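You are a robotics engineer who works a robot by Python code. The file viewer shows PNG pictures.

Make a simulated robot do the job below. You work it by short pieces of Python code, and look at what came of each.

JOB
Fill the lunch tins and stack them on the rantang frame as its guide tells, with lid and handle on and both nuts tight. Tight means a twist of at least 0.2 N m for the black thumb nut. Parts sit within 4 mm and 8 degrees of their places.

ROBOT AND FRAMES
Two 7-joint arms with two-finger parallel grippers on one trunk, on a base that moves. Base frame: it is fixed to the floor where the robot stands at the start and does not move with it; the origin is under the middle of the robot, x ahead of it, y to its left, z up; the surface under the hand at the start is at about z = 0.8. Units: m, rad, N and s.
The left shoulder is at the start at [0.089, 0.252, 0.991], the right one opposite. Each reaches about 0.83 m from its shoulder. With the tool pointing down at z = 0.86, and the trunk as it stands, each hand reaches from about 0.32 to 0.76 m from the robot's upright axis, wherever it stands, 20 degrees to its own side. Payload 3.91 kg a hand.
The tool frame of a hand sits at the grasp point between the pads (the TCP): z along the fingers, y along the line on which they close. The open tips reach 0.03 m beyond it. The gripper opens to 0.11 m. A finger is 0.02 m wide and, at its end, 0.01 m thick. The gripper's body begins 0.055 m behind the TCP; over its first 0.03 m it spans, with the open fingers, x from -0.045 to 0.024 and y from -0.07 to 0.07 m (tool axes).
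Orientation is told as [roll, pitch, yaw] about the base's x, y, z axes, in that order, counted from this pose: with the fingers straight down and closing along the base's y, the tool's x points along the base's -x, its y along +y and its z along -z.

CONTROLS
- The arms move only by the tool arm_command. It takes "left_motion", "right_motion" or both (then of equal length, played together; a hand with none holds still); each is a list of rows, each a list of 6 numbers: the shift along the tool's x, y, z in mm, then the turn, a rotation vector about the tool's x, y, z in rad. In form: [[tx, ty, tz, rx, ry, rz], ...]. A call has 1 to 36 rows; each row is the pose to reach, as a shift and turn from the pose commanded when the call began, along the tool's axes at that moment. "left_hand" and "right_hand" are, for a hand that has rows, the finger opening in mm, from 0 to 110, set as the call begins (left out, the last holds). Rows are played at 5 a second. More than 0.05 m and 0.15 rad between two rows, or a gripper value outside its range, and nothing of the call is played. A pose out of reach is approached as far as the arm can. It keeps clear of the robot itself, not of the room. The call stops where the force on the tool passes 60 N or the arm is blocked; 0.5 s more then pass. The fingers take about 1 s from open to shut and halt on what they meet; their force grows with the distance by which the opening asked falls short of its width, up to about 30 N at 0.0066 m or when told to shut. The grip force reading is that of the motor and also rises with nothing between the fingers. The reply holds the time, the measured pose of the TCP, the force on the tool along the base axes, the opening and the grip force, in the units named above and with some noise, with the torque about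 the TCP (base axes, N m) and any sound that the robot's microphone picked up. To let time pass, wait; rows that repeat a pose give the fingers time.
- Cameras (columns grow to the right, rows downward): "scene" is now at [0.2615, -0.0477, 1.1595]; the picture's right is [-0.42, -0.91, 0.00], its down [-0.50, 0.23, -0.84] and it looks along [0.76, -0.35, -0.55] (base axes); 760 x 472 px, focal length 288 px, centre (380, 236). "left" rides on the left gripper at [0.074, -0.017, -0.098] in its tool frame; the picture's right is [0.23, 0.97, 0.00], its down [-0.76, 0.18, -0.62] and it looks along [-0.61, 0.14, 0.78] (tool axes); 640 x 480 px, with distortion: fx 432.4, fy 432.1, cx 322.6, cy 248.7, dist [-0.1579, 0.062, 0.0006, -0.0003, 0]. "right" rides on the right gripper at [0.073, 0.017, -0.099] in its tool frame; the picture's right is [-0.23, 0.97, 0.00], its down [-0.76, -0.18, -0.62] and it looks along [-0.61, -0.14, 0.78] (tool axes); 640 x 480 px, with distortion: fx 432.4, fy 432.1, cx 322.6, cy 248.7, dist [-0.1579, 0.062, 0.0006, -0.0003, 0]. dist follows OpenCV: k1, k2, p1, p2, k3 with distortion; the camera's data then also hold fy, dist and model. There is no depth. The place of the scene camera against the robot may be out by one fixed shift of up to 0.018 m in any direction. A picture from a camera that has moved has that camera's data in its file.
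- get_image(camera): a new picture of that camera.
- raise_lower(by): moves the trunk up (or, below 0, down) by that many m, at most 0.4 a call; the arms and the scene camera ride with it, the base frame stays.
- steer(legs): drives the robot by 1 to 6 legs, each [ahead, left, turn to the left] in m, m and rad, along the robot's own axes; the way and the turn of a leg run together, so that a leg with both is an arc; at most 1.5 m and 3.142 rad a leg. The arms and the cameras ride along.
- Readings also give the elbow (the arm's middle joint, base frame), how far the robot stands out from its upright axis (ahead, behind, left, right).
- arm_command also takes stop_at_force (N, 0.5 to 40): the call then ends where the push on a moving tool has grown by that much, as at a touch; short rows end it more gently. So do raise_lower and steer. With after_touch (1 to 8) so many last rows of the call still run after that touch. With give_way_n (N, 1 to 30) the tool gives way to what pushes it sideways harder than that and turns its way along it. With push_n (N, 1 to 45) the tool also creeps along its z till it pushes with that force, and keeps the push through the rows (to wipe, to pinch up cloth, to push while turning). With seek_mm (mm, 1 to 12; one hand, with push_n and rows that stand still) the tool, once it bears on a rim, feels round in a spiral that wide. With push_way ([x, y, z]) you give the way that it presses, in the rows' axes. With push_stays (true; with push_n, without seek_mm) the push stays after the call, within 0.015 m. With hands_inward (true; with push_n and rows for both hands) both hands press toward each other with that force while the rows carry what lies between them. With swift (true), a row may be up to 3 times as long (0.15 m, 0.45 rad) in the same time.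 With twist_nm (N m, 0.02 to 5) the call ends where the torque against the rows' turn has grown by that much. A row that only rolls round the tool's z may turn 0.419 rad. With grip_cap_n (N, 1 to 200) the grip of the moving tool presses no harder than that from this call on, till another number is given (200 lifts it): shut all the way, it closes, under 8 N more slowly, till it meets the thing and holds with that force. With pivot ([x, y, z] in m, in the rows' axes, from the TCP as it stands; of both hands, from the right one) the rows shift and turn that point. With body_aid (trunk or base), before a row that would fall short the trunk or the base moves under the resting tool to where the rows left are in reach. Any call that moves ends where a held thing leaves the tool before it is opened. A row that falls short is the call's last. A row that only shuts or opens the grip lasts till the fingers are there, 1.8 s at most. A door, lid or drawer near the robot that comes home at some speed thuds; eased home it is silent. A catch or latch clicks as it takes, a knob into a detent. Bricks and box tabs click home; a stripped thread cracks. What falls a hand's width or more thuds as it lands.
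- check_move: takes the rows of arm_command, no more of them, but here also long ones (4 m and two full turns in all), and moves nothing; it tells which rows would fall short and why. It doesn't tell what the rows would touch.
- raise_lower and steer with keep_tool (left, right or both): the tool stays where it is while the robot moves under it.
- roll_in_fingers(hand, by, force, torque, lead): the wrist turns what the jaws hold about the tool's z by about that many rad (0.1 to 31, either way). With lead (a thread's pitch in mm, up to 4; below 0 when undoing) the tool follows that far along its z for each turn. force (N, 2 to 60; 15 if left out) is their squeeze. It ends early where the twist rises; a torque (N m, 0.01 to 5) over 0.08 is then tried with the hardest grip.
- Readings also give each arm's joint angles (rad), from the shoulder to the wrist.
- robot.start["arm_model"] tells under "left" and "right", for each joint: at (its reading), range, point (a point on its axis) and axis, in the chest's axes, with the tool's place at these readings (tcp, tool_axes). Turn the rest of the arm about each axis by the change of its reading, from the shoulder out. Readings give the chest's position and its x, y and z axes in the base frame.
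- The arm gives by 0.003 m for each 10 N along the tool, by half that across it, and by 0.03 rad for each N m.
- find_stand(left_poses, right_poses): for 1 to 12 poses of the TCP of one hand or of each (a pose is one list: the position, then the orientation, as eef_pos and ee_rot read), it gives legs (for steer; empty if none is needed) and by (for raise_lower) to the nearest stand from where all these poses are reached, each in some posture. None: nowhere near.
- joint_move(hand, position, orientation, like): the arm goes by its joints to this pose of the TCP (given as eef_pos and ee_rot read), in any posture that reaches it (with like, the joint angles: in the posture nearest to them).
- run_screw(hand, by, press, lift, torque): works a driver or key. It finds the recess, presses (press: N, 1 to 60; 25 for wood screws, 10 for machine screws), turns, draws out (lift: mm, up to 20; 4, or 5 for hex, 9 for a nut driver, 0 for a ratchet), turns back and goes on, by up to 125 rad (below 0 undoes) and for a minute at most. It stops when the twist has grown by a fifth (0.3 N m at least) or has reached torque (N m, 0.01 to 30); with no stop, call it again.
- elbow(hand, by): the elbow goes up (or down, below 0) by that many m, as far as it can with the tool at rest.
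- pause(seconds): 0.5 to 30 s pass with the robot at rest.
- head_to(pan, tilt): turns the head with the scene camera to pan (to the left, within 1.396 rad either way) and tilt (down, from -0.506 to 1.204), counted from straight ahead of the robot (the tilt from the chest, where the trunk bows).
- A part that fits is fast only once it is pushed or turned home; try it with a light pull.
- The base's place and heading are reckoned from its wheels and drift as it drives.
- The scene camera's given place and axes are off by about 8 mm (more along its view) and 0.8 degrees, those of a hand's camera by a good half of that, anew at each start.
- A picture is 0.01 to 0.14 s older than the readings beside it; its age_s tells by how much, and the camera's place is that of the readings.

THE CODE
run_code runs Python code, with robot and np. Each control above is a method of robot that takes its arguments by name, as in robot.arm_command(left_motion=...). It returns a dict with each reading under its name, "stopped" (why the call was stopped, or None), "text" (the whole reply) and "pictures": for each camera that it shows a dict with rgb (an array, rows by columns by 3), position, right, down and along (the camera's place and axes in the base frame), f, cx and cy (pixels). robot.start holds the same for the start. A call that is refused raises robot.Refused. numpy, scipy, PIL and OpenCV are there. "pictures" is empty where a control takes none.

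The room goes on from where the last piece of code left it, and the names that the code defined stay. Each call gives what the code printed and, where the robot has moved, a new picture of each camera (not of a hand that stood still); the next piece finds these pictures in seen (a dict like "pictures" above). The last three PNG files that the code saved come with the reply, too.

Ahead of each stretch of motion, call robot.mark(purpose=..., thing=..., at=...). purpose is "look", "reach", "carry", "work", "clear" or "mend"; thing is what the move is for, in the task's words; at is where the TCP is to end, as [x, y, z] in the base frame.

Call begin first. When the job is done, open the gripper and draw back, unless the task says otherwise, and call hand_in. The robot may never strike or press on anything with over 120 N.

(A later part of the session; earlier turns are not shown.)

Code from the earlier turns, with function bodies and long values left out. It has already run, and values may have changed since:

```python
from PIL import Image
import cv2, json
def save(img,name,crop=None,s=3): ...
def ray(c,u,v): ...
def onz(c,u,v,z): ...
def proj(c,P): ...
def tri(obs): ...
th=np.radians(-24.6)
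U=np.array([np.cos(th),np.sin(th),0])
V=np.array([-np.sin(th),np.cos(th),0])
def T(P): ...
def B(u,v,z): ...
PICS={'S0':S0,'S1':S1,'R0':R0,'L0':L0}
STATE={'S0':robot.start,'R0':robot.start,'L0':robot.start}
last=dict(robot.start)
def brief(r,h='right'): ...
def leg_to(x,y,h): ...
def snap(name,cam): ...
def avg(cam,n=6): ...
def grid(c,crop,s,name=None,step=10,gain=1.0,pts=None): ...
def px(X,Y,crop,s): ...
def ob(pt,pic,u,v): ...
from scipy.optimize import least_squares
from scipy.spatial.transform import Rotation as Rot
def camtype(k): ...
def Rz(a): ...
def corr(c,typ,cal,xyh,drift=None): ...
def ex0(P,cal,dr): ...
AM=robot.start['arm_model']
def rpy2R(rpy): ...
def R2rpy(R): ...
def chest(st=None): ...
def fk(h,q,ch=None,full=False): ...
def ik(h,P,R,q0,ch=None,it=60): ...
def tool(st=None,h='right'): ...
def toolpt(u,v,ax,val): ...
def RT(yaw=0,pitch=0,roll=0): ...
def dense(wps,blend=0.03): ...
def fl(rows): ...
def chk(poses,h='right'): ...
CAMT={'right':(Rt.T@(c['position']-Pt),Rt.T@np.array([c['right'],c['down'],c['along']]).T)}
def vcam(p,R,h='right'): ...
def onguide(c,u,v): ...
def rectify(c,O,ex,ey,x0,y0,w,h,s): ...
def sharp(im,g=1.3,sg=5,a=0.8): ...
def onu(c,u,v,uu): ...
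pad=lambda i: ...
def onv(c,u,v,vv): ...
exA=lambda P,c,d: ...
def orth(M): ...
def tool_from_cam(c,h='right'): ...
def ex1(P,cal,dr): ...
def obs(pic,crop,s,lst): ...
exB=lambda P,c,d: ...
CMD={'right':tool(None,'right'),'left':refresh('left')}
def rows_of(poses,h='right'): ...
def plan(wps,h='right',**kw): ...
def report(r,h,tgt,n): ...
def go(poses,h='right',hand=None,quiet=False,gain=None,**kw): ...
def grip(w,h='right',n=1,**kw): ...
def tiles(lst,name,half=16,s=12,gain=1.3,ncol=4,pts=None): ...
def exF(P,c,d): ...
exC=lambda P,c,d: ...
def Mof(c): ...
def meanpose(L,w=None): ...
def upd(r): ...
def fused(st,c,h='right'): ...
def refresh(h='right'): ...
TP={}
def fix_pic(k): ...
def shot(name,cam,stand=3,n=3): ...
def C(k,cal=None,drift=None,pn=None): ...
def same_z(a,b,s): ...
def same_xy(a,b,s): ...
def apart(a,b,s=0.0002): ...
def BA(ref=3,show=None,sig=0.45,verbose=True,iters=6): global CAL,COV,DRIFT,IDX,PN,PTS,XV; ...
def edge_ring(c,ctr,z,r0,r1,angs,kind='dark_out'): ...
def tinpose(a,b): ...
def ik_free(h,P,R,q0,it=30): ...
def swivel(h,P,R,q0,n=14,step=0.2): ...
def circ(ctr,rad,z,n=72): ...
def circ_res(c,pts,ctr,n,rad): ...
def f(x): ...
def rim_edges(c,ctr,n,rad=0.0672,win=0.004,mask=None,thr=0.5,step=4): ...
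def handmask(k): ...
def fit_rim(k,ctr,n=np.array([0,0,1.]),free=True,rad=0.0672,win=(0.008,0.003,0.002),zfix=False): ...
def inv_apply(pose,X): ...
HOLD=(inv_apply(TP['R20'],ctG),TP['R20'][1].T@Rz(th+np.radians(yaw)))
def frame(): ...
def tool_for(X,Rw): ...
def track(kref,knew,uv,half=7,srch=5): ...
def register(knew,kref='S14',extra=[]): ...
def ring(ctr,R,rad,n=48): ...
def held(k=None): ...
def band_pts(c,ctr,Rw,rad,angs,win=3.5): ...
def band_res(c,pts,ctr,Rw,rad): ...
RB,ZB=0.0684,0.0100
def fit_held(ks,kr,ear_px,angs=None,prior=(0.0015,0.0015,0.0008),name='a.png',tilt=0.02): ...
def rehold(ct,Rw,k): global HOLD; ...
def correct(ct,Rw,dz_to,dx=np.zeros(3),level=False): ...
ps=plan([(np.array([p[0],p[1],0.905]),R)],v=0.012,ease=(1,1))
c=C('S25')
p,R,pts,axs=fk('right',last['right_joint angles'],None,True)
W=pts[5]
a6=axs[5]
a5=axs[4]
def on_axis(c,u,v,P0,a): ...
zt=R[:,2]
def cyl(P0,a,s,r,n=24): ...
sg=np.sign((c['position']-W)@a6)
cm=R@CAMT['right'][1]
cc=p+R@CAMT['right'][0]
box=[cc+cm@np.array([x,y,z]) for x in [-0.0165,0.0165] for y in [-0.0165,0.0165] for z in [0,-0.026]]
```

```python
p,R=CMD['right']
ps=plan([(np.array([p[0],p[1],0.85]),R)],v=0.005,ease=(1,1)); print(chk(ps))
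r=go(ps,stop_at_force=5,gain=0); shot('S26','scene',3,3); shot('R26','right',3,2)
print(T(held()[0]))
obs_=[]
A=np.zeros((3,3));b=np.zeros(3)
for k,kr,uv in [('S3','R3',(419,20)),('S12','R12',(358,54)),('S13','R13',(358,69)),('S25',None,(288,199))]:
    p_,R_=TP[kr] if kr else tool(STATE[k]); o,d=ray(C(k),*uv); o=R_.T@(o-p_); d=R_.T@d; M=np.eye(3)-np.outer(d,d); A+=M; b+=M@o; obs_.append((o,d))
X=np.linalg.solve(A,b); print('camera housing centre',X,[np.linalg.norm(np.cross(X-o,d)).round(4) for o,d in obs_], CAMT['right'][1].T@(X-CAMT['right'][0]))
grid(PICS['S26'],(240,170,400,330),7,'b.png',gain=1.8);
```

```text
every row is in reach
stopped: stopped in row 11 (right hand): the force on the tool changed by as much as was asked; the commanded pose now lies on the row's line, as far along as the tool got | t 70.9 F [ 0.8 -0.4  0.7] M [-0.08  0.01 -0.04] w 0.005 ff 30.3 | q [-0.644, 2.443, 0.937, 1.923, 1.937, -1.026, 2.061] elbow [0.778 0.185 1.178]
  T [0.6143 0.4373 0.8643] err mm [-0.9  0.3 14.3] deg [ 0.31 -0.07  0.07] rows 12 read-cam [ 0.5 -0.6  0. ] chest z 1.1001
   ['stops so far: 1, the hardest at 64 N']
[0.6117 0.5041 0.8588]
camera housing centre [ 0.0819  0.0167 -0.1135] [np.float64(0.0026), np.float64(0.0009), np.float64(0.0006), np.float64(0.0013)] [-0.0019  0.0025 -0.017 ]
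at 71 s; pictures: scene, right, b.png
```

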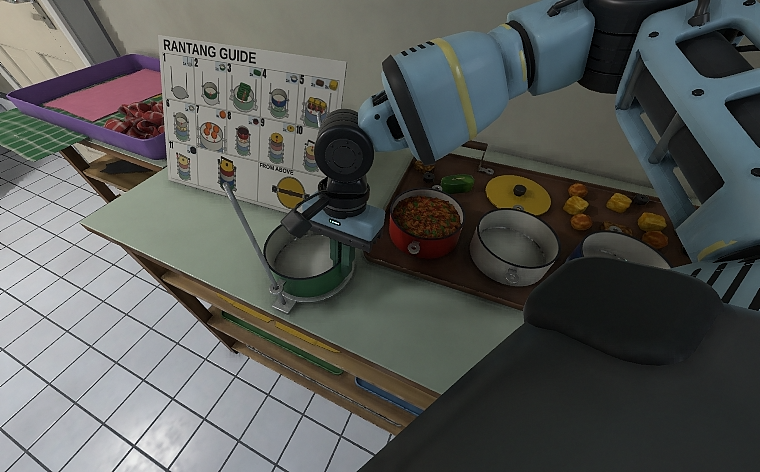

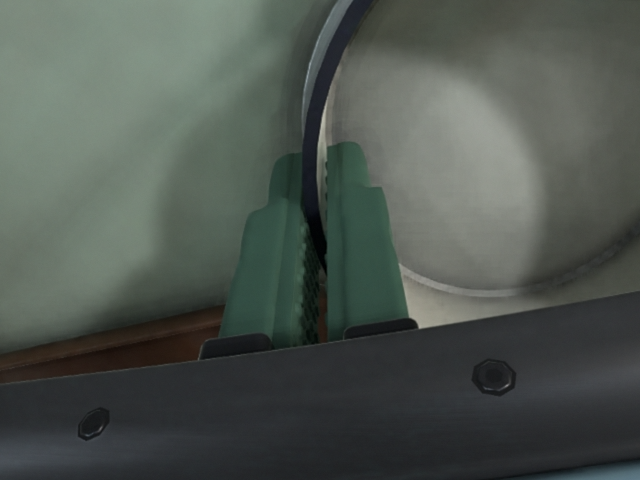

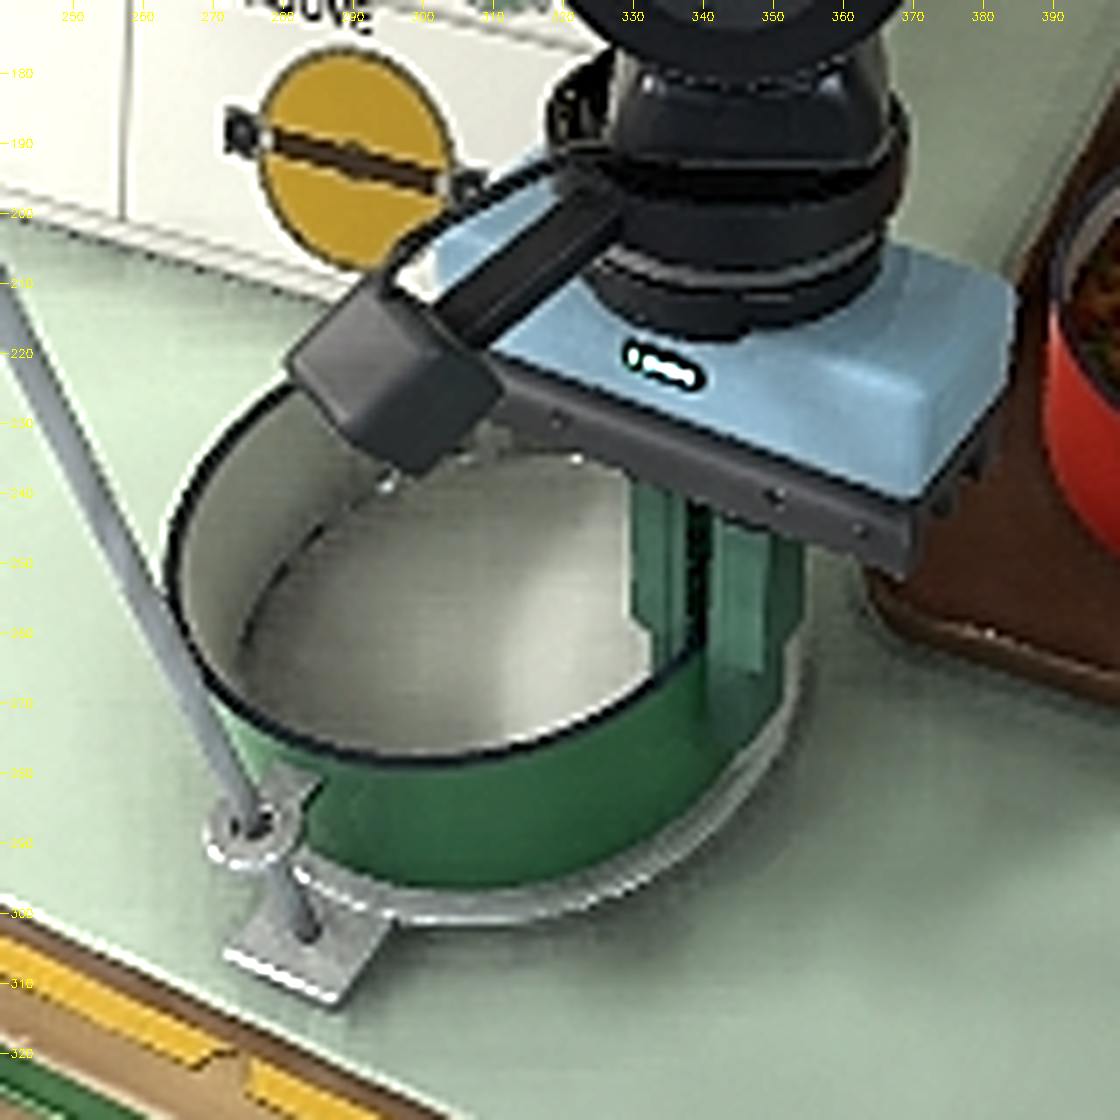

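```python
def sd_box(X,c,h): 
    q=np.abs(X-c)-h; return np.linalg.norm(np.maximum(q,0),axis=1)+np.minimum(q.max(1),0)
def sd_cyl(X,P0,a,s0,s1,r):
    d=X-P0; s=d@a; rr=np.linalg.norm(d-s[:,None]*a,axis=1); q=np.stack([rr-r,np.abs(s-(s0+s1)/2)-abs(s1-s0)/2],1)
    return np.linalg.norm(np.maximum(q,0),axis=1)+np.minimum(q.max(1),0)
def hand_sd(X,p,R,w):
    Y=(X-p)@R; D={}
    D['body']=sd_box(Y,np.array([0,0,-0.08]),np.array([0.024,0.057,0.025]))
    D['finger']=np.minimum.reduce([np.minimum.reduce([sd_box(Y,np.array([0,s*(w/2+0.0048),0.016]),np.array([0.01,0.0048,0.014])),sd_box(Y,np.array([0,s*(w/2+0.007),-0.021]),np.array([0.0105,0.007,0.023])),sd_box(Y,np.array([0,s*(w/2+0.008),-0.055]),np.array([0.012,0.009,0.012]))]) for s in [1,-1]])
    D['flange']=sd_cyl(Y,np.zeros(3),np.array([0,0,1.]),-0.1,-0.16,0.037)
    cc=np.array([0.0825,0.0185,-0.113]); D['camera']=sd_box((Y-cc)@CAMT['right'][1],np.zeros(3),np.array([0.017,0.017,0.014]))
    a=np.array([0.03,0.007,-0.13]); d=cc-a; D['bracket']=sd_cyl(Y,a,d/np.linalg.norm(d),0,np.linalg.norm(d),0.009)
    return D
def arm_sd(X,q):
    p,R,pts,axs=fk('right',q,None,True); W=pts[5]; D={}
    D['wrist']=sd_cyl(X,W,axs[5],-0.032,0.05,0.035)
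    D['neck']=sd_cyl(X,W,axs[4],-0.02,-0.075,0.048)
    D['bulb']=sd_cyl(X,W,axs[4],-0.074,-0.18,0.064)
    return D
def rodpts(): return np.vstack([PTS[k]-np.arange(0,0.25,0.004)[:,None]*np.array([0,0,1.]) for k in ['Rb_top','Rf_top']])
def clear(poses,w,q0=None,wall=None,show=True):
    q=np.array(last['right_joint angles'] if q0 is None else q0); X=rodpts(); best={}; mq=9; rg=np.array(AM['right']['range'])
    for p,R in poses:
        q,e=ik('right',p,R,q); mq=min(mq,np.minimum(q-rg[:,0],rg[:,1]-q).min())
        for k,d in {**hand_sd(X,p,R,w),**arm_sd(X,q)}.items(): best[k]=min(best.get(k,9),d.min()-0.003)
        if wall is not None:
            fc,fa=frame(); Wp=np.vstack([circ(fc,0.067,z,180) for z in np.arange(wall-0.05,wall+0.001,0.004)])
            for k,d in hand_sd(Wp,p,R,w).items():
                if k in('finger','body'): best['wall_'+k]=min(best.get('wall_'+k,9),d.min())
    if show: print({k:round(1000*float(v),1) for k,v in best.items()},'q',q.round(2),'elbow',T(fk('right',q,None,True)[2][3]).round(3),'joint margin',round(mq,2),'ik err',round(e,4))
    return q
qh=[-0.286,2.452,1.082,1.787,2.311,-1.421,1.986]
clear(plan([CMD['right']],start=TP['R22'],v=0.01),0.005,qh); print(last['right_joint angles'])
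# top views of the tray's back row
def topview(k,u0,u1,v0,v1,z,s=4000,gain=1.8,name=None,step=0.02):
    im=rectify(C(k),B(u1,v1,z),-V,-U,0,0,v1-v0,u1-u0,s); im=np.clip(im*gain,0,255).astype(np.uint8).copy()
    for u in np.arange(np.ceil(u0/step)*step,u1,step):
        y=int((u1-u)*s); cv2.line(im,(0,y),(10,y),(255,255,0),1); cv2.putText(im,f'{u:.2f}',(12,y+4),0,0.4,(255,255,0),1)
    for v in np.arange(np.ceil(v0/step)*step,v1,step):
        x=int((v1-v)*s); cv2.line(im,(x,0),(x,10),(255,255,0),1); cv2.putText(im,f'{v:.2f}',(x-16,24),0,0.4,(255,255,0),1)
    if name: Image.fromarray(im).save(name)
    return im
topview('S15',0.88,1.10,-0.24,0.12,0.835,name='a.png'); topview('R4',0.88,1.08,0.22,0.46,0.835,name='b.png',gain=1.4); topview('R10',0.88,1.10,-0.14,0.26,0.83,name='c.png',gain=1.4,s=3600);
```

```text
{'body': 37.3, 'finger': 72.3, 'flange': 44.8, 'camera': 25.3, 'bracket': 46.4, 'wrist': 17.5, 'neck': 50.2, 'bulb': 96.2} q [-0.61  2.47  0.88  1.92  1.97 -0.99  2.04] elbow [0.774 0.189 1.187] joint margin 0.1 ik err 0.0
[-0.644, 2.443, 0.937, 1.923, 1.937, -1.026, 2.061]
at 71 s; pictures: a.png, b.png, c.png
```

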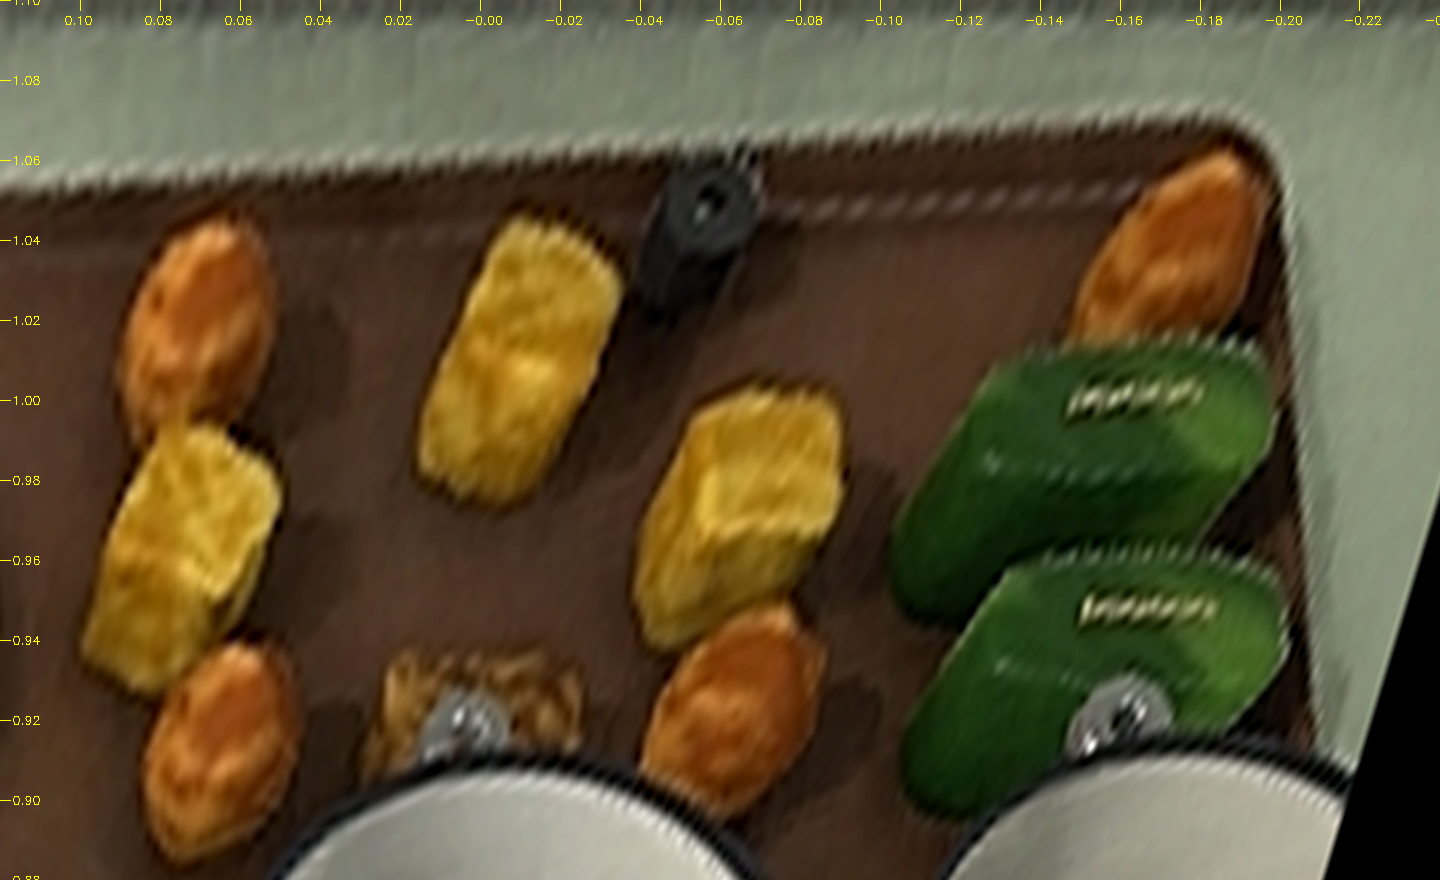

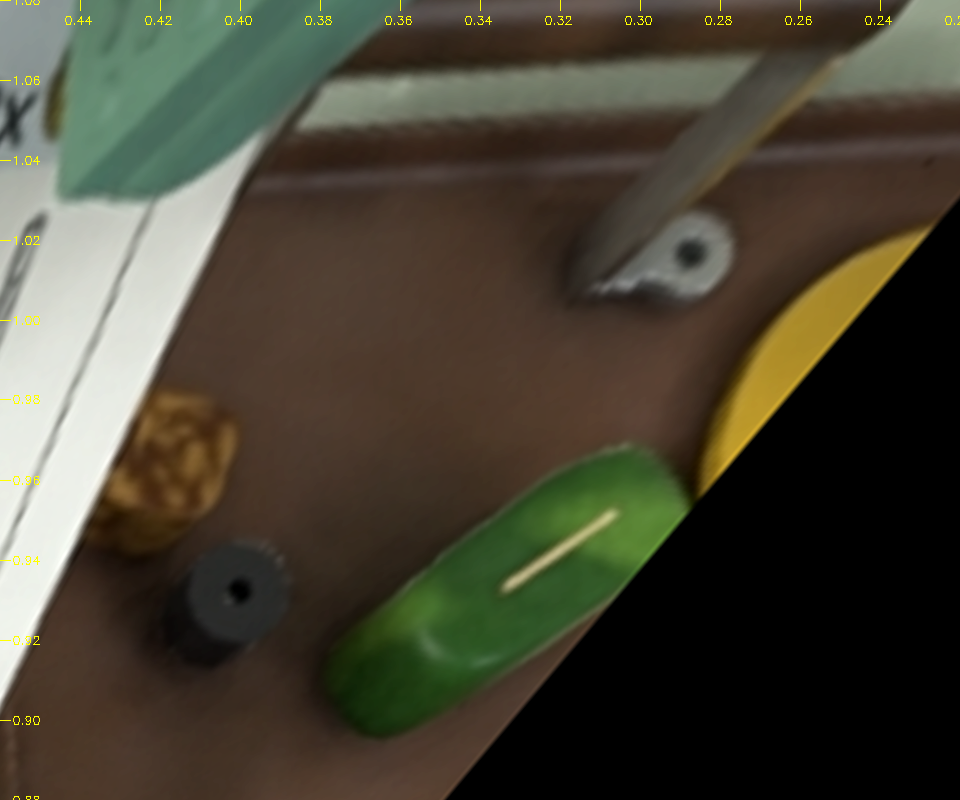

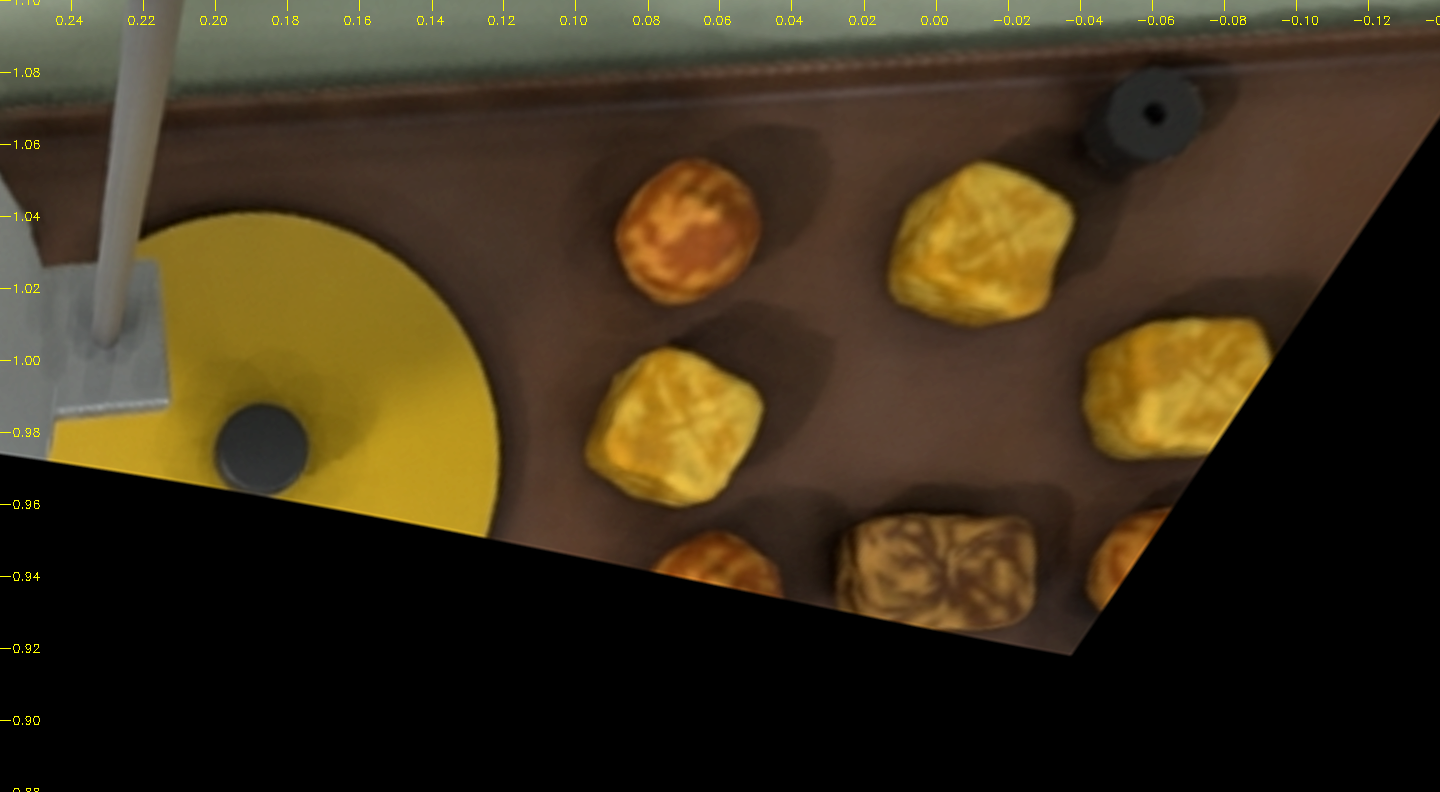

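```python
robot.mark(purpose="clear", thing="green tin", at=[*(CMD['right'][0]+[0,0,0.07])])
r=grip(24); 
p,R=CMD['right']
PB=B(0.948,-0.167,0.835)
tg=(PB+[0,0,0.085]+0.01*V,RT(-85))
ps=plan([(p+[0,0,0.075],R),(B(0.66,0.34,0.97),RT(-8,-8)),(B(0.86,0.12,0.98),RT(-50,0)),tg],blend=0.03)
clear(ps,0.05); t=chk(ps); print(len(ps),t)
if t.startswith('every'):
    r=go(ps[:4],gain=0,quiet=True) if False else None
```

```text
stopped: None | t 71.4 F [-0.1  0.5  0.4] M [-0.04  0.01 -0.03] w 0.0242 ff 0.0 | q [-0.644, 2.443, 0.937, 1.923, 1.937, -1.028, 2.061] elbow [0.778 0.185 1.178]
  T [0.6143 0.4373 0.8642] err mm [-0.9  0.3  0.5] deg [ 0.28 -0.09  0.07] rows 1 read-cam [ 0.4 -0.4  0.1] chest z 1.1001
   ['stops so far: 1, the hardest at 64 N']
{'body': 37.3, 'finger': 60.4, 'flange': 44.8, 'camera': 26.0, 'bracket': 47.2, 'wrist': 19.0, 'neck': 54.8, 'bulb': 102.8} q [-0.59  0.96  1.57  1.48  1.27 -1.91  1.78] elbow [ 0.659 -0.214  1.017] joint margin 0.02 ik err 0.0002
22 every row is in reach
at 71 s; pictures: scene, right
```

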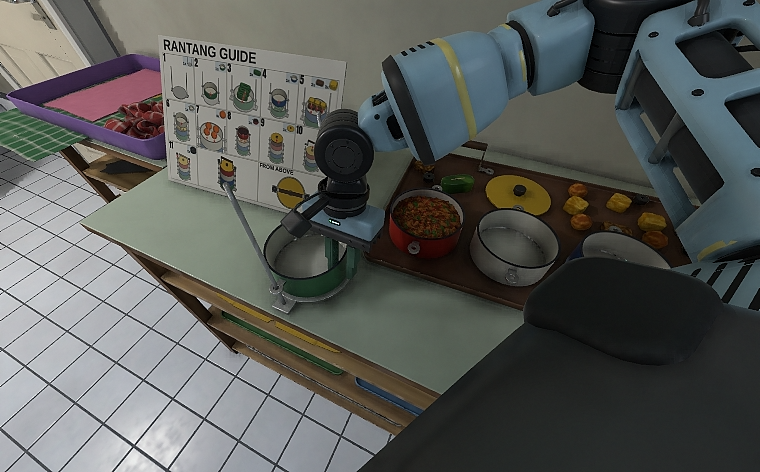

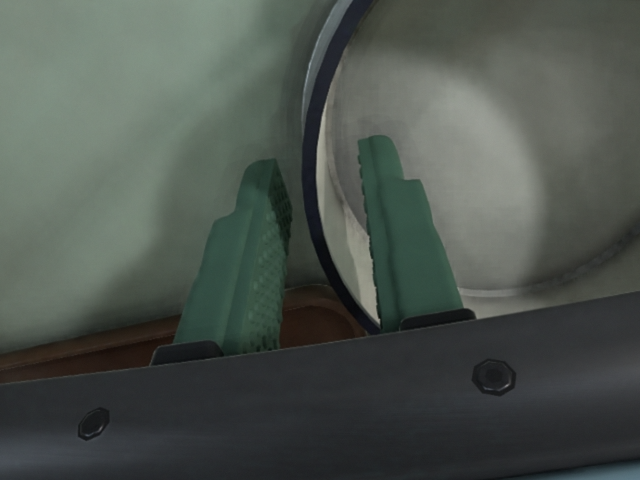

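```python
def trace(poses,q0=None):
    q=np.array(last['right_joint angles'] if q0 is None else q0); out=[]
    for i,(p,R) in enumerate(poses):
        q,e=ik('right',p,R,q); out.append(q)
    return np.array(out)
tg=(PB+[0,0,0.09]+0.01*V,RT(-85))
for zm in [1.02,1.06]:
    ps=plan([(p+[0,0,0.075],R),(B(0.66,0.36,zm-0.02),RT(-8,-8)),(B(0.84,0.13,zm),RT(-45,0)),(B(0.93,-0.11,zm-0.04),RT(-78,0)),tg],blend=0.03)
    print(trace(ps)[::3].round(2)); clear(ps,0.05)
```

```text
[[-0.62  2.44  0.95  1.92  1.96 -1.06  2.05]
 [-0.41  2.3   0.98  2.01  2.06 -1.24  2.08]
 [-0.17  1.98  0.9   2.15  2.01 -1.47  2.18]
 [ 0.02  1.6   0.87  2.16  1.85 -1.83  2.24]
 [-0.74  1.36  1.71  2.06  1.73 -1.98  2.15]
 [-0.8   1.13  1.75  1.93  1.62 -1.98  2.02]
 [-0.82  1.01  1.75  1.69  1.49 -1.95  1.89]
 [-0.8   0.96  1.63  1.5   1.41 -1.81  1.81]]
{'body': 35.9, 'finger': 60.0, 'flange': 44.8, 'camera': 26.0, 'bracket': 47.2, 'wrist': 19.0, 'neck': 54.8, 'bulb': 102.7} q [-0.8   0.96  1.61  1.47  1.41 -1.79  1.81] elbow [ 0.654 -0.225  1.052] joint margin 0.02 ik err 0.0002
[[-0.62  2.44  0.95  1.92  1.96 -1.06  2.05]
 [-0.41  2.32  1.    1.99  2.09 -1.26  2.07]
 [-0.15  2.06  0.97  2.08  2.11 -1.51  2.15]
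 [ 0.04  1.71  0.92  2.12  1.97 -1.83  2.24]
 [-1.13  1.41  2.16  2.03  1.83 -1.99  2.16]
 [-1.13  1.15  2.08  1.91  1.75 -1.95  2.03]
 [-1.13  1.    1.98  1.68  1.66 -1.89  1.9 ]
 [-1.08  0.95  1.73  1.51  1.59 -1.7   1.83]]
{'body': 35.9, 'finger': 60.0, 'flange': 44.8, 'camera': 26.0, 'bracket': 47.2, 'wrist': 19.0, 'neck': 54.9, 'bulb': 102.8} q [-1.06  0.95  1.65  1.47  1.58 -1.63  1.82] elbow [ 0.649 -0.23   1.096] joint margin 0.02 ik err 0.0001
at 71 s; pictures: none, as the robot has not moved
```

```python
zm=1.04
ps=plan([(p+[0,0,0.075],R),(B(0.66,0.36,zm-0.02),RT(-8,-8)),(B(0.86,0.13,zm),RT(-45,0)),(B(0.94,-0.11,zm-0.05),RT(-78,0)),tg],blend=0.03)
t=chk(ps); print(len(ps),t)
if t.startswith('every'):
    r=go(ps[:4],gain=0,quiet=True) if False else None
    robot.mark(purpose="reach", thing="green roll", at=[*(PB+[0,0,0.01])])
    r=go(ps,hand=44); shot('R27','right',3,3); shot('S27','scene',3,4); register('S27')
```

```text
24 every row is in reach
stopped: None | t 77.4 F [-0.9  1.1 -0.6] M [0.03 0.   0.01] w 0.0443 ff 0.0 | q [-0.841, 0.955, 1.613, 1.478, 1.436, -1.763, 1.813] elbow [ 0.653 -0.227  1.059]
  T [ 0.9472 -0.1571  0.9249] err mm [-0.8 -0.1 -0.1] deg [ 0.1  -0.04 -0.01] rows 24 read-cam [-1.3 -0.3 -0.3] chest z 1.1023
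   ['stops so far: 1, the hardest at 64 N']
S27 registered on 20 pn [ 0.2 -0.2  0.1  0.9  0.5 -0. ] med px 0.08
at 77 s; pictures: scene, right
```

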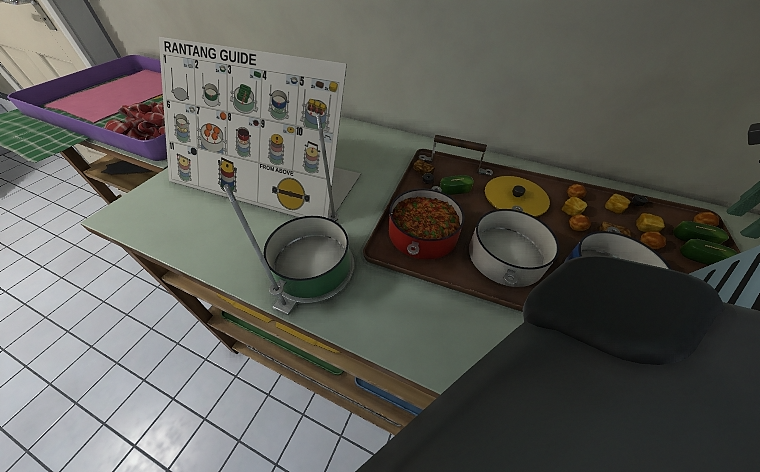

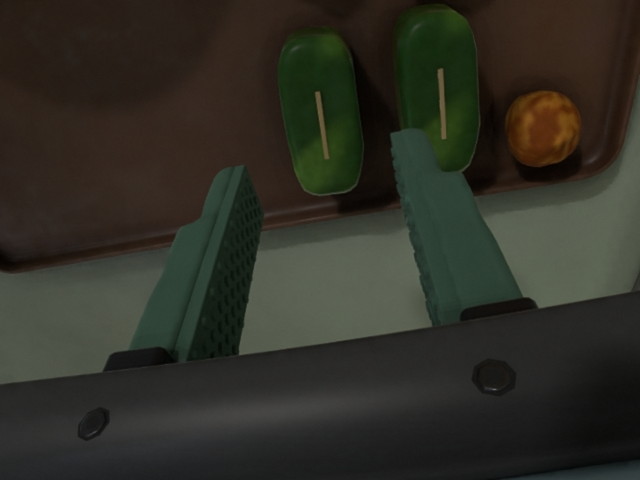

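```python
grid(PICS['R27'],(260,0,600,215),4,'a.png',gain=2.4)
grid(PICS['S27'],(665,205,750,275),14,'b.png',gain=2.2,step=5);
def pin(k,uv,box=45):
    c=PICS[k]; im=c['rgb'].astype(float); x,y=int(uv[0]),int(uv[1]); x0,y0=max(0,x-box),max(0,y-box)
    sub=im[y0:y+box,x0:x+box]; red=sub[...,0]; bg=cv2.medianBlur(red.astype(np.uint8),15).astype(float); d=red-bg
    m=(d>0.5*d[max(0,y-y0-6):y-y0+6,max(0,x-x0-6):x-x0+6].max()).astype(np.uint8)
    n,lab,st,cen=cv2.connectedComponentsWithStats(m); i=1+np.argmin([np.hypot(*(cen[j]-[x-x0,y-y0]))+(1000 if st[j,4]<15 else 0) for j in range(1,n)])
    ys,xs=np.where(lab==i); P=np.stack([xs+x0,ys+y0],1).astype(float); m_=P.mean(0); w,v=np.linalg.eigh(np.cov(P.T)); a=v[:,1]; s=(P-m_)@a
    return m_+a*(s.min()-0.5),m_+a*(s.max()+0.5)
pb=pin('R27',(322,125)); pc=pin('R27',(442,103)); print(pb,pc)
```

```text
(array([316.8052,  90.6651]), array([326.4758, 158.5797])) (array([439.7894,  67.5672]), array([443.7762, 138.5695]))
at 77 s; pictures: a.png, b.png
```

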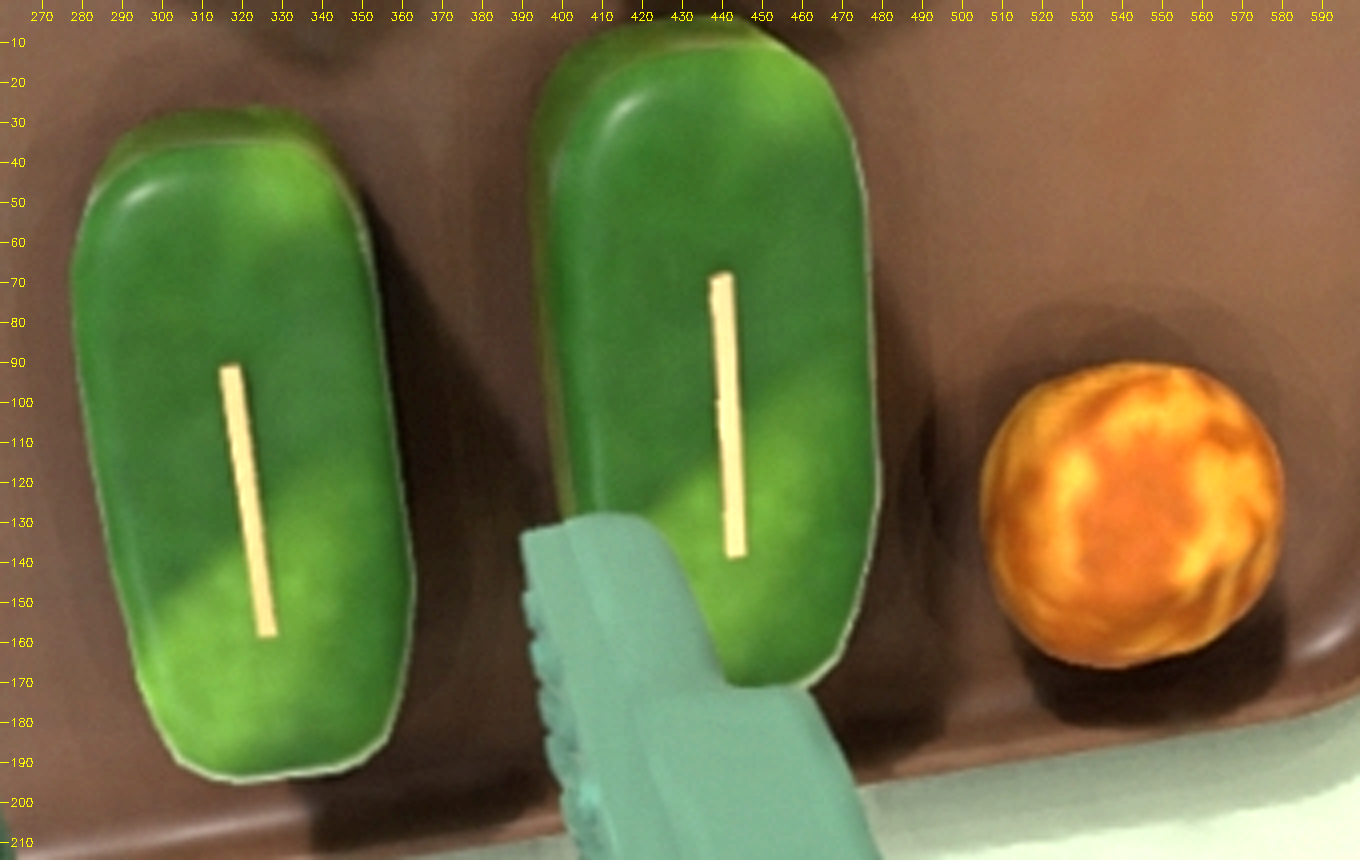

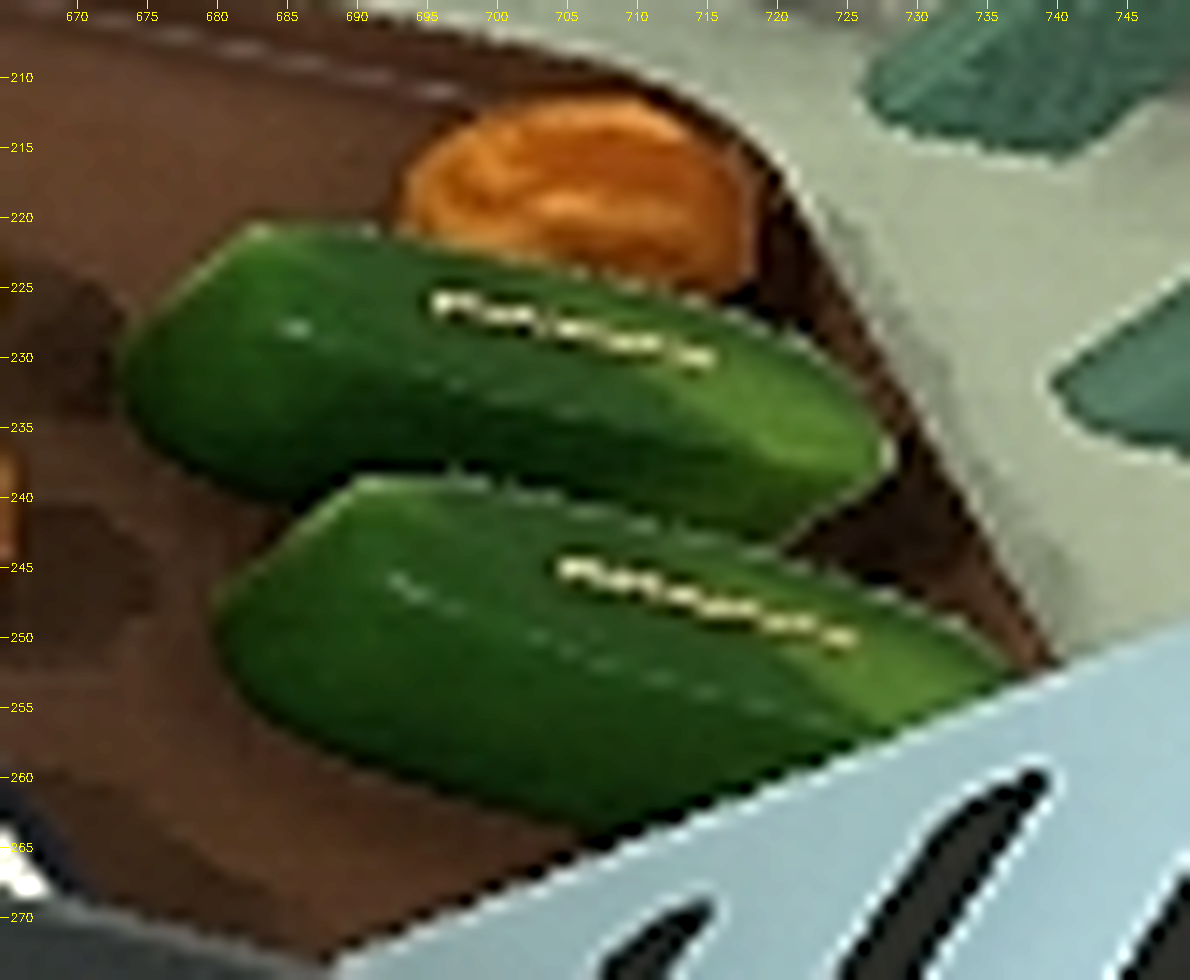

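```python
for n,a,b in [('pinB1',pb[0],(704.3,244.6)),('pinB2',pb[1],(725.8,250.2)),('pinC1',pc[0],(695.2,225.9)),('pinC2',pc[1],(715.7,230.1))]:
    P,e=tri([(C('R27'),*a),(C('S27'),*b)]); print(n,T(P),e)
pa=pin('R4',(17,155),20); print(pa)
for a,b in [(pa[0],px(381,281,(355,110),4)),(pa[1],px(438,276,(355,110),4))]:
    P,e=tri([(C('R4'),*a),(C('S11'),*b)]); print(T(P),e)
def pinpose(k,ends,z):
    a,b=[onz(C(k),*e,z) for e in ends]; d=T(b-a); return (a+b)/2,np.degrees(np.arctan2(d[1],d[0])),np.linalg.norm(d)
for z in [0.838]:
    cB,aB,L=pinpose('R27',pb,z); print(T(cB),aB,L); cC,aC,L=pinpose('R27',pc,z); print(T(cC),aC,L); cA,aA,L=pinpose('R4',pa,z); print(T(cA),aA,L)
Rr=Rz(th+np.radians(aB))
for uv,z in [((277.3,70),0.828),((281,105),0.828),((292,165),0.828),((352,62),0.828),((357,95),0.828),((363,145),0.828),((312,35),0.83),((312,26.5),0.81),((328,194),0.832)]:
    print(uv,(1000*Rr.T@(onz(C('R27'),*uv,z)-cB)).round(1))
```

```text
pinB1 [ 0.9458 -0.1482  0.8373] [array([ 0.1, -0.4]), array([0.1, 0. ])]
pinB2 [ 0.9453 -0.1801  0.8381] [array([ 0. , -0.1]), array([0., 0.])]
pinC1 [ 0.9974 -0.145   0.8371] [array([ 0.4, -0.8]), array([0.2, 0.1])]
pinC2 [ 0.9987 -0.1771  0.8386] [array([-0.1,  0.2]), array([-0.1, -0. ])]
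(array([ 22.1565, 147.5117]), array([ 12.7459, 163.4306]))
[0.9308 0.3365 0.8374] [array([ 0. , -0.1]), array([ 0., -0.])]
[0.9503 0.3081 0.8368] [array([ 0. , -0.1]), array([ 0., -0.])]
[ 0.9455 -0.1642  0.838 ] -90.87709120434752 0.03207464281001906
[ 0.998  -0.1612  0.838 ] -86.72131985103526 0.03229549750099389
[0.94   0.3231 0.838 ] -55.61325186115966 0.03360209491186766
(277.3, 70) [-24.1 -16.2 -10. ]
(281, 105) [ -8.3 -17.5 -10. ]
(292, 165) [ 22.4 -17.8 -10. ]
(352, 62) [-23.3  16.  -10. ]
(357, 95) [ -8.5  16.8 -10. ]
(363, 145) [ 16.2  17.5 -10. ]
(312, 35) [-37.    0.8  -8. ]
(312, 26.5) [-36.6   0.2 -28. ]
(328, 194) [38.8 -2.1 -6. ]
at 77 s; pictures: none, as the robot has not moved
```

```python
def descend(G,R,clearz,hand=None,force=5,v1=0.025,tol=0.003):
    pre=G-R[:,2]*clearz
    p,R0_=CMD['right']; ps=plan([(pre,R)],v=v1) if np.linalg.norm(pre-p)>0.002 else []
    ps2=plan([(G,R)],v=0.006,start=(pre,R),ease=(1,0.6))
    t=chk(ps+ps2)
    if not t.startswith('every'): print(t); return None
    if ps:
        go(ps,hand=hand,quiet=True); e=tool()[0]-pre; e-=R[:,2]*(e@R[:,2])
        if np.linalg.norm(e)>tol: print('off line',T(e)); return None
    return go(ps2,stop_at_force=force)
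G=np.array([*cB[:2],0.8505]); Rg=RT(aB)
robot.mark(purpose="reach", thing="green roll", at=[*G])
r=descend(G,Rg,0.028)
if r and not r['stopped']:
    shot('R28','right',3,2)
    r=grip(0,grip_cap_n=12); shot('R29','right',3,2)
    Image.fromarray(np.hstack([grid(PICS[k],(150,0,520,360),2,gain=2.0,step=20) for k in ['R28','R29']])).save('a.png')
```

```text
stopped: None | t 80.5 F [ 0.  -0.5 -0.3] M [ 0.01  0.   -0.05] w 0.0443 ff 0.1 | q [-0.773, 0.922, 1.395, 1.459, 1.408, -1.592, 1.888] elbow [ 0.644 -0.228  1.034]
  T [ 0.9463 -0.164   0.8498] err mm [ 0.7  0.1 -0.7] deg [0.03 0.05 0.29] rows 6 read-cam [-0.8  0.5  0.5] chest z 1.1004
   ['stops so far: 1, the hardest at 64 N']
stopped: None | t 81.7 F [0.9 0.3 0.6] M [-0.02 -0.02  0.01] w 0.0312 ff 9.4 | q [-0.773, 0.922, 1.395, 1.459, 1.408, -1.592, 1.89] elbow [ 0.642 -0.227  1.036]
  T [ 0.9463 -0.1639  0.85  ] err mm [ 0.8  0.2 -0.5] deg [0.03 0.05 0.25] rows 1 read-cam [-0.8  0.5  0.5] chest z 1.1005
   ['stops so far: 1, the hardest at 64 N']
at 82 s; pictures: scene, right, a.png
```

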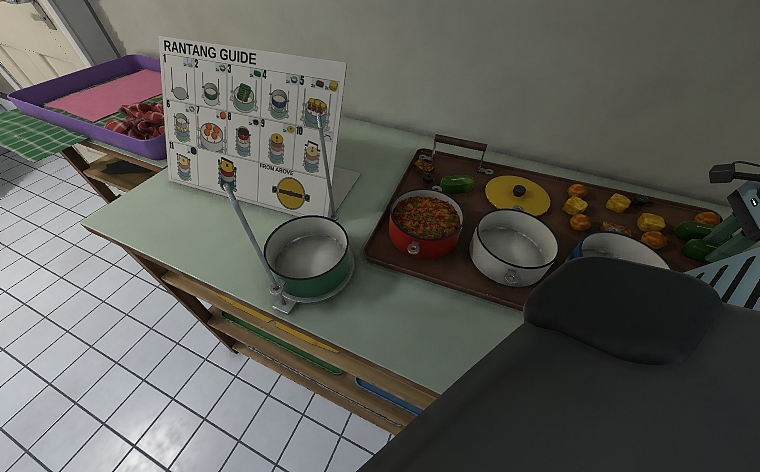

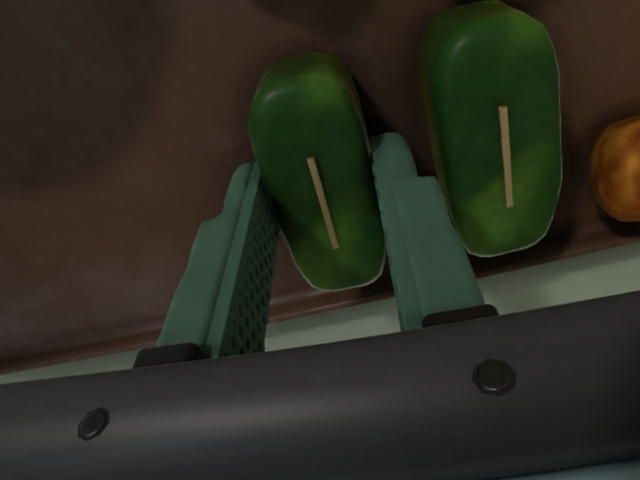

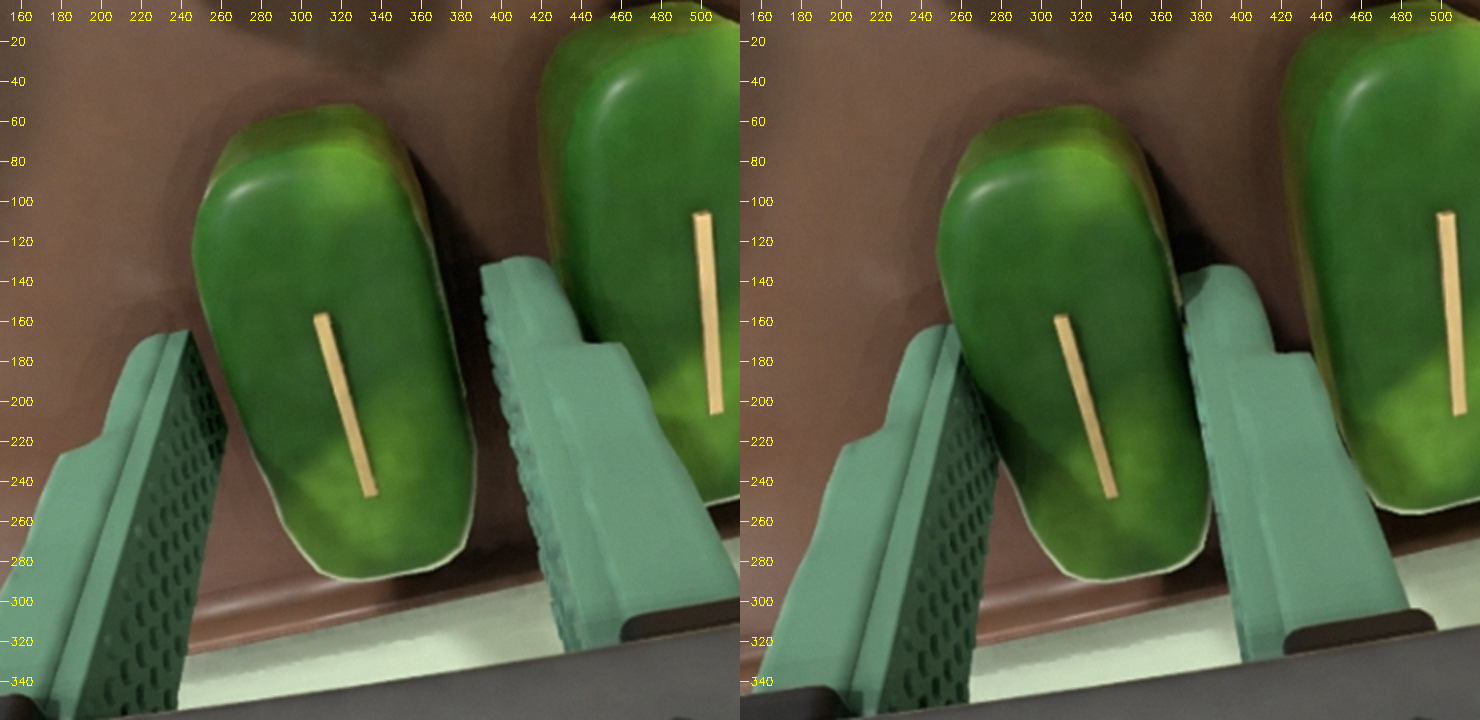

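```python
def tin_on_frame(ks,zear,name=None):
    fc,fa=frame(); c=C(ks); x=np.array([fc[0],fc[1],zear+ZB]); Rw=Rz(fa)
    for w in [3.5,2]:
        pts=band_pts(c,x,Rw,RB,np.arange(0,360,4),win=w)
        s=least_squares(lambda y:np.concatenate([band_res(c,pts,y,Rw,RB)/0.3,[(y[2]-zear-ZB)/0.001]]),x,loss='cauchy',x_scale=0.001); x=s.x
    print('tin centre',T(x-[0,0,ZB]),'vs rods',(1000*T(x-fc)[:2]).round(1),len(pts)); return x-[0,0,ZB]
TC=tin_on_frame('S27',0.8588)
cH,aH,L=pinpose('R29',pin('R29',(322,203),60),0.838); print(T(cH),aH,L)
def sethold(ctr,ang,k):
    global HOLD
    HOLD=(inv_apply(TP[k],ctr),TP[k][1].T@Rz(th+np.radians(ang))); print('in hand',(1000*HOLD[0]).round(1))
sethold(cH-[0,0,0.016],aH,'R29')
fc,fa=frame(); FA=np.degrees(fa-th); F0=np.array([fc[0],fc[1],0]); FX,FY=Rz(fa)[:,0],Rz(fa)[:,1]
def place_pose(X,Y,z,yaw,tiltX=0,tiltY=0):
    """held part at frame coordinates X,Y, height z, heading yaw; tilts (deg) about the frame's X and Y"""
    Rw=Rot.from_rotvec(np.radians(tiltX)*FX+np.radians(tiltY)*FY).as_matrix()@Rz(fa+np.radians(yaw))
    return tool_for(F0+X*FX+Y*FY+[0,0,z],Rw)
pp,pR=place_pose(0,0.0355,0.8295,0,tiltX=10); print(T(pp),T(pR[:,2]),T(pR[:,0]))
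p,R=CMD['right']
def carry(pp,pR,zent=0.99,zhov=0.93,lift=0.07,mid=None,zm=1.02,**kw):
    p,R=CMD['right']; rv=Rot.from_matrix(pR@R.T).as_rotvec()
    Ri=lambda t:Rot.from_rotvec(rv*t).as_matrix()@R
    a=T(p); b=T(pp); hov=pp+[0,0,zhov-pp[2]]
    wps=[(p+[0,0,lift],R)]
    if a[1]<0.12: wps.append((B(0.86,max(0.14,a[1]+0.1),zm),Ri(0.45)))
    wps+=[(B(b[0]+0.03,0.36,zent+0.01),Ri(0.9)),(B(b[0],b[1]-0.02,zent),pR),(np.array([hov[0],hov[1],zent-0.02]),pR),(hov,pR)]
    return plan(wps,blend=0.025,**kw)
ps=carry(pp,pR); print(len(ps),chk(ps)); q=clear(ps,0.032); print(trace(ps)[::3].round(2))
ps2=plan([(pp,pR)],start=ps[-1],v=0.005); clear(ps2,0.035,q,wall=0.869);
```

```text
tin centre [0.6121 0.5043 0.8585] vs rods [-0.8  0.4] 90
[ 0.9467 -0.1637  0.838 ] -90.31762210632387 0.03246538714542084
in hand [ 0.2  0.4 28. ]
[0.6133 0.5342 0.857 ] [ 0.      0.1727 -0.985 ] [-1.      0.0086  0.0015]
26 every row is in reach
{'body': 43.6, 'finger': 62.8, 'flange': 46.1, 'camera': 6.9, 'bracket': 17.4, 'wrist': 45.2, 'neck': 41.1, 'bulb': 35.5} q [-0.98  2.55  1.57  1.73  1.52 -1.45  2.2 ] elbow [0.767 0.232 1.108] joint margin 0.02 ik err 0.0012
[[-0.79  0.92  1.44  1.47  1.41 -1.63  1.9 ]
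 [-0.84  0.95  1.64  1.64  1.47 -1.8   1.95]
 [-0.81  1.06  1.69  1.88  1.56 -1.86  2.06]
 [-0.79  1.27  1.73  2.    1.66 -1.89  2.16]
 [-0.78  1.47  1.72  2.16  1.74 -1.82  2.27]
 [-0.8   1.74  1.7   2.28  1.76 -1.7   2.38]
 [-0.84  2.09  1.67  2.24  1.72 -1.61  2.42]
 [-0.88  2.42  1.64  1.9   1.64 -1.56  2.28]
 [-0.96  2.55  1.57  1.73  1.54 -1.46  2.2 ]]
{'body': 58.8, 'finger': 70.9, 'flange': 45.8, 'camera': 6.5, 'bracket': 17.4, 'wrist': 20.7, 'neck': 20.4, 'bulb': 26.0, 'wall_body': 42.0, 'wall_finger': 4.0} q [-1.13  2.55  1.56  1.72  1.38 -1.37  2.21] elbow [0.767 0.232 1.063] joint margin 0.02 ik err 0.0018
at 82 s; pictures: scene
```

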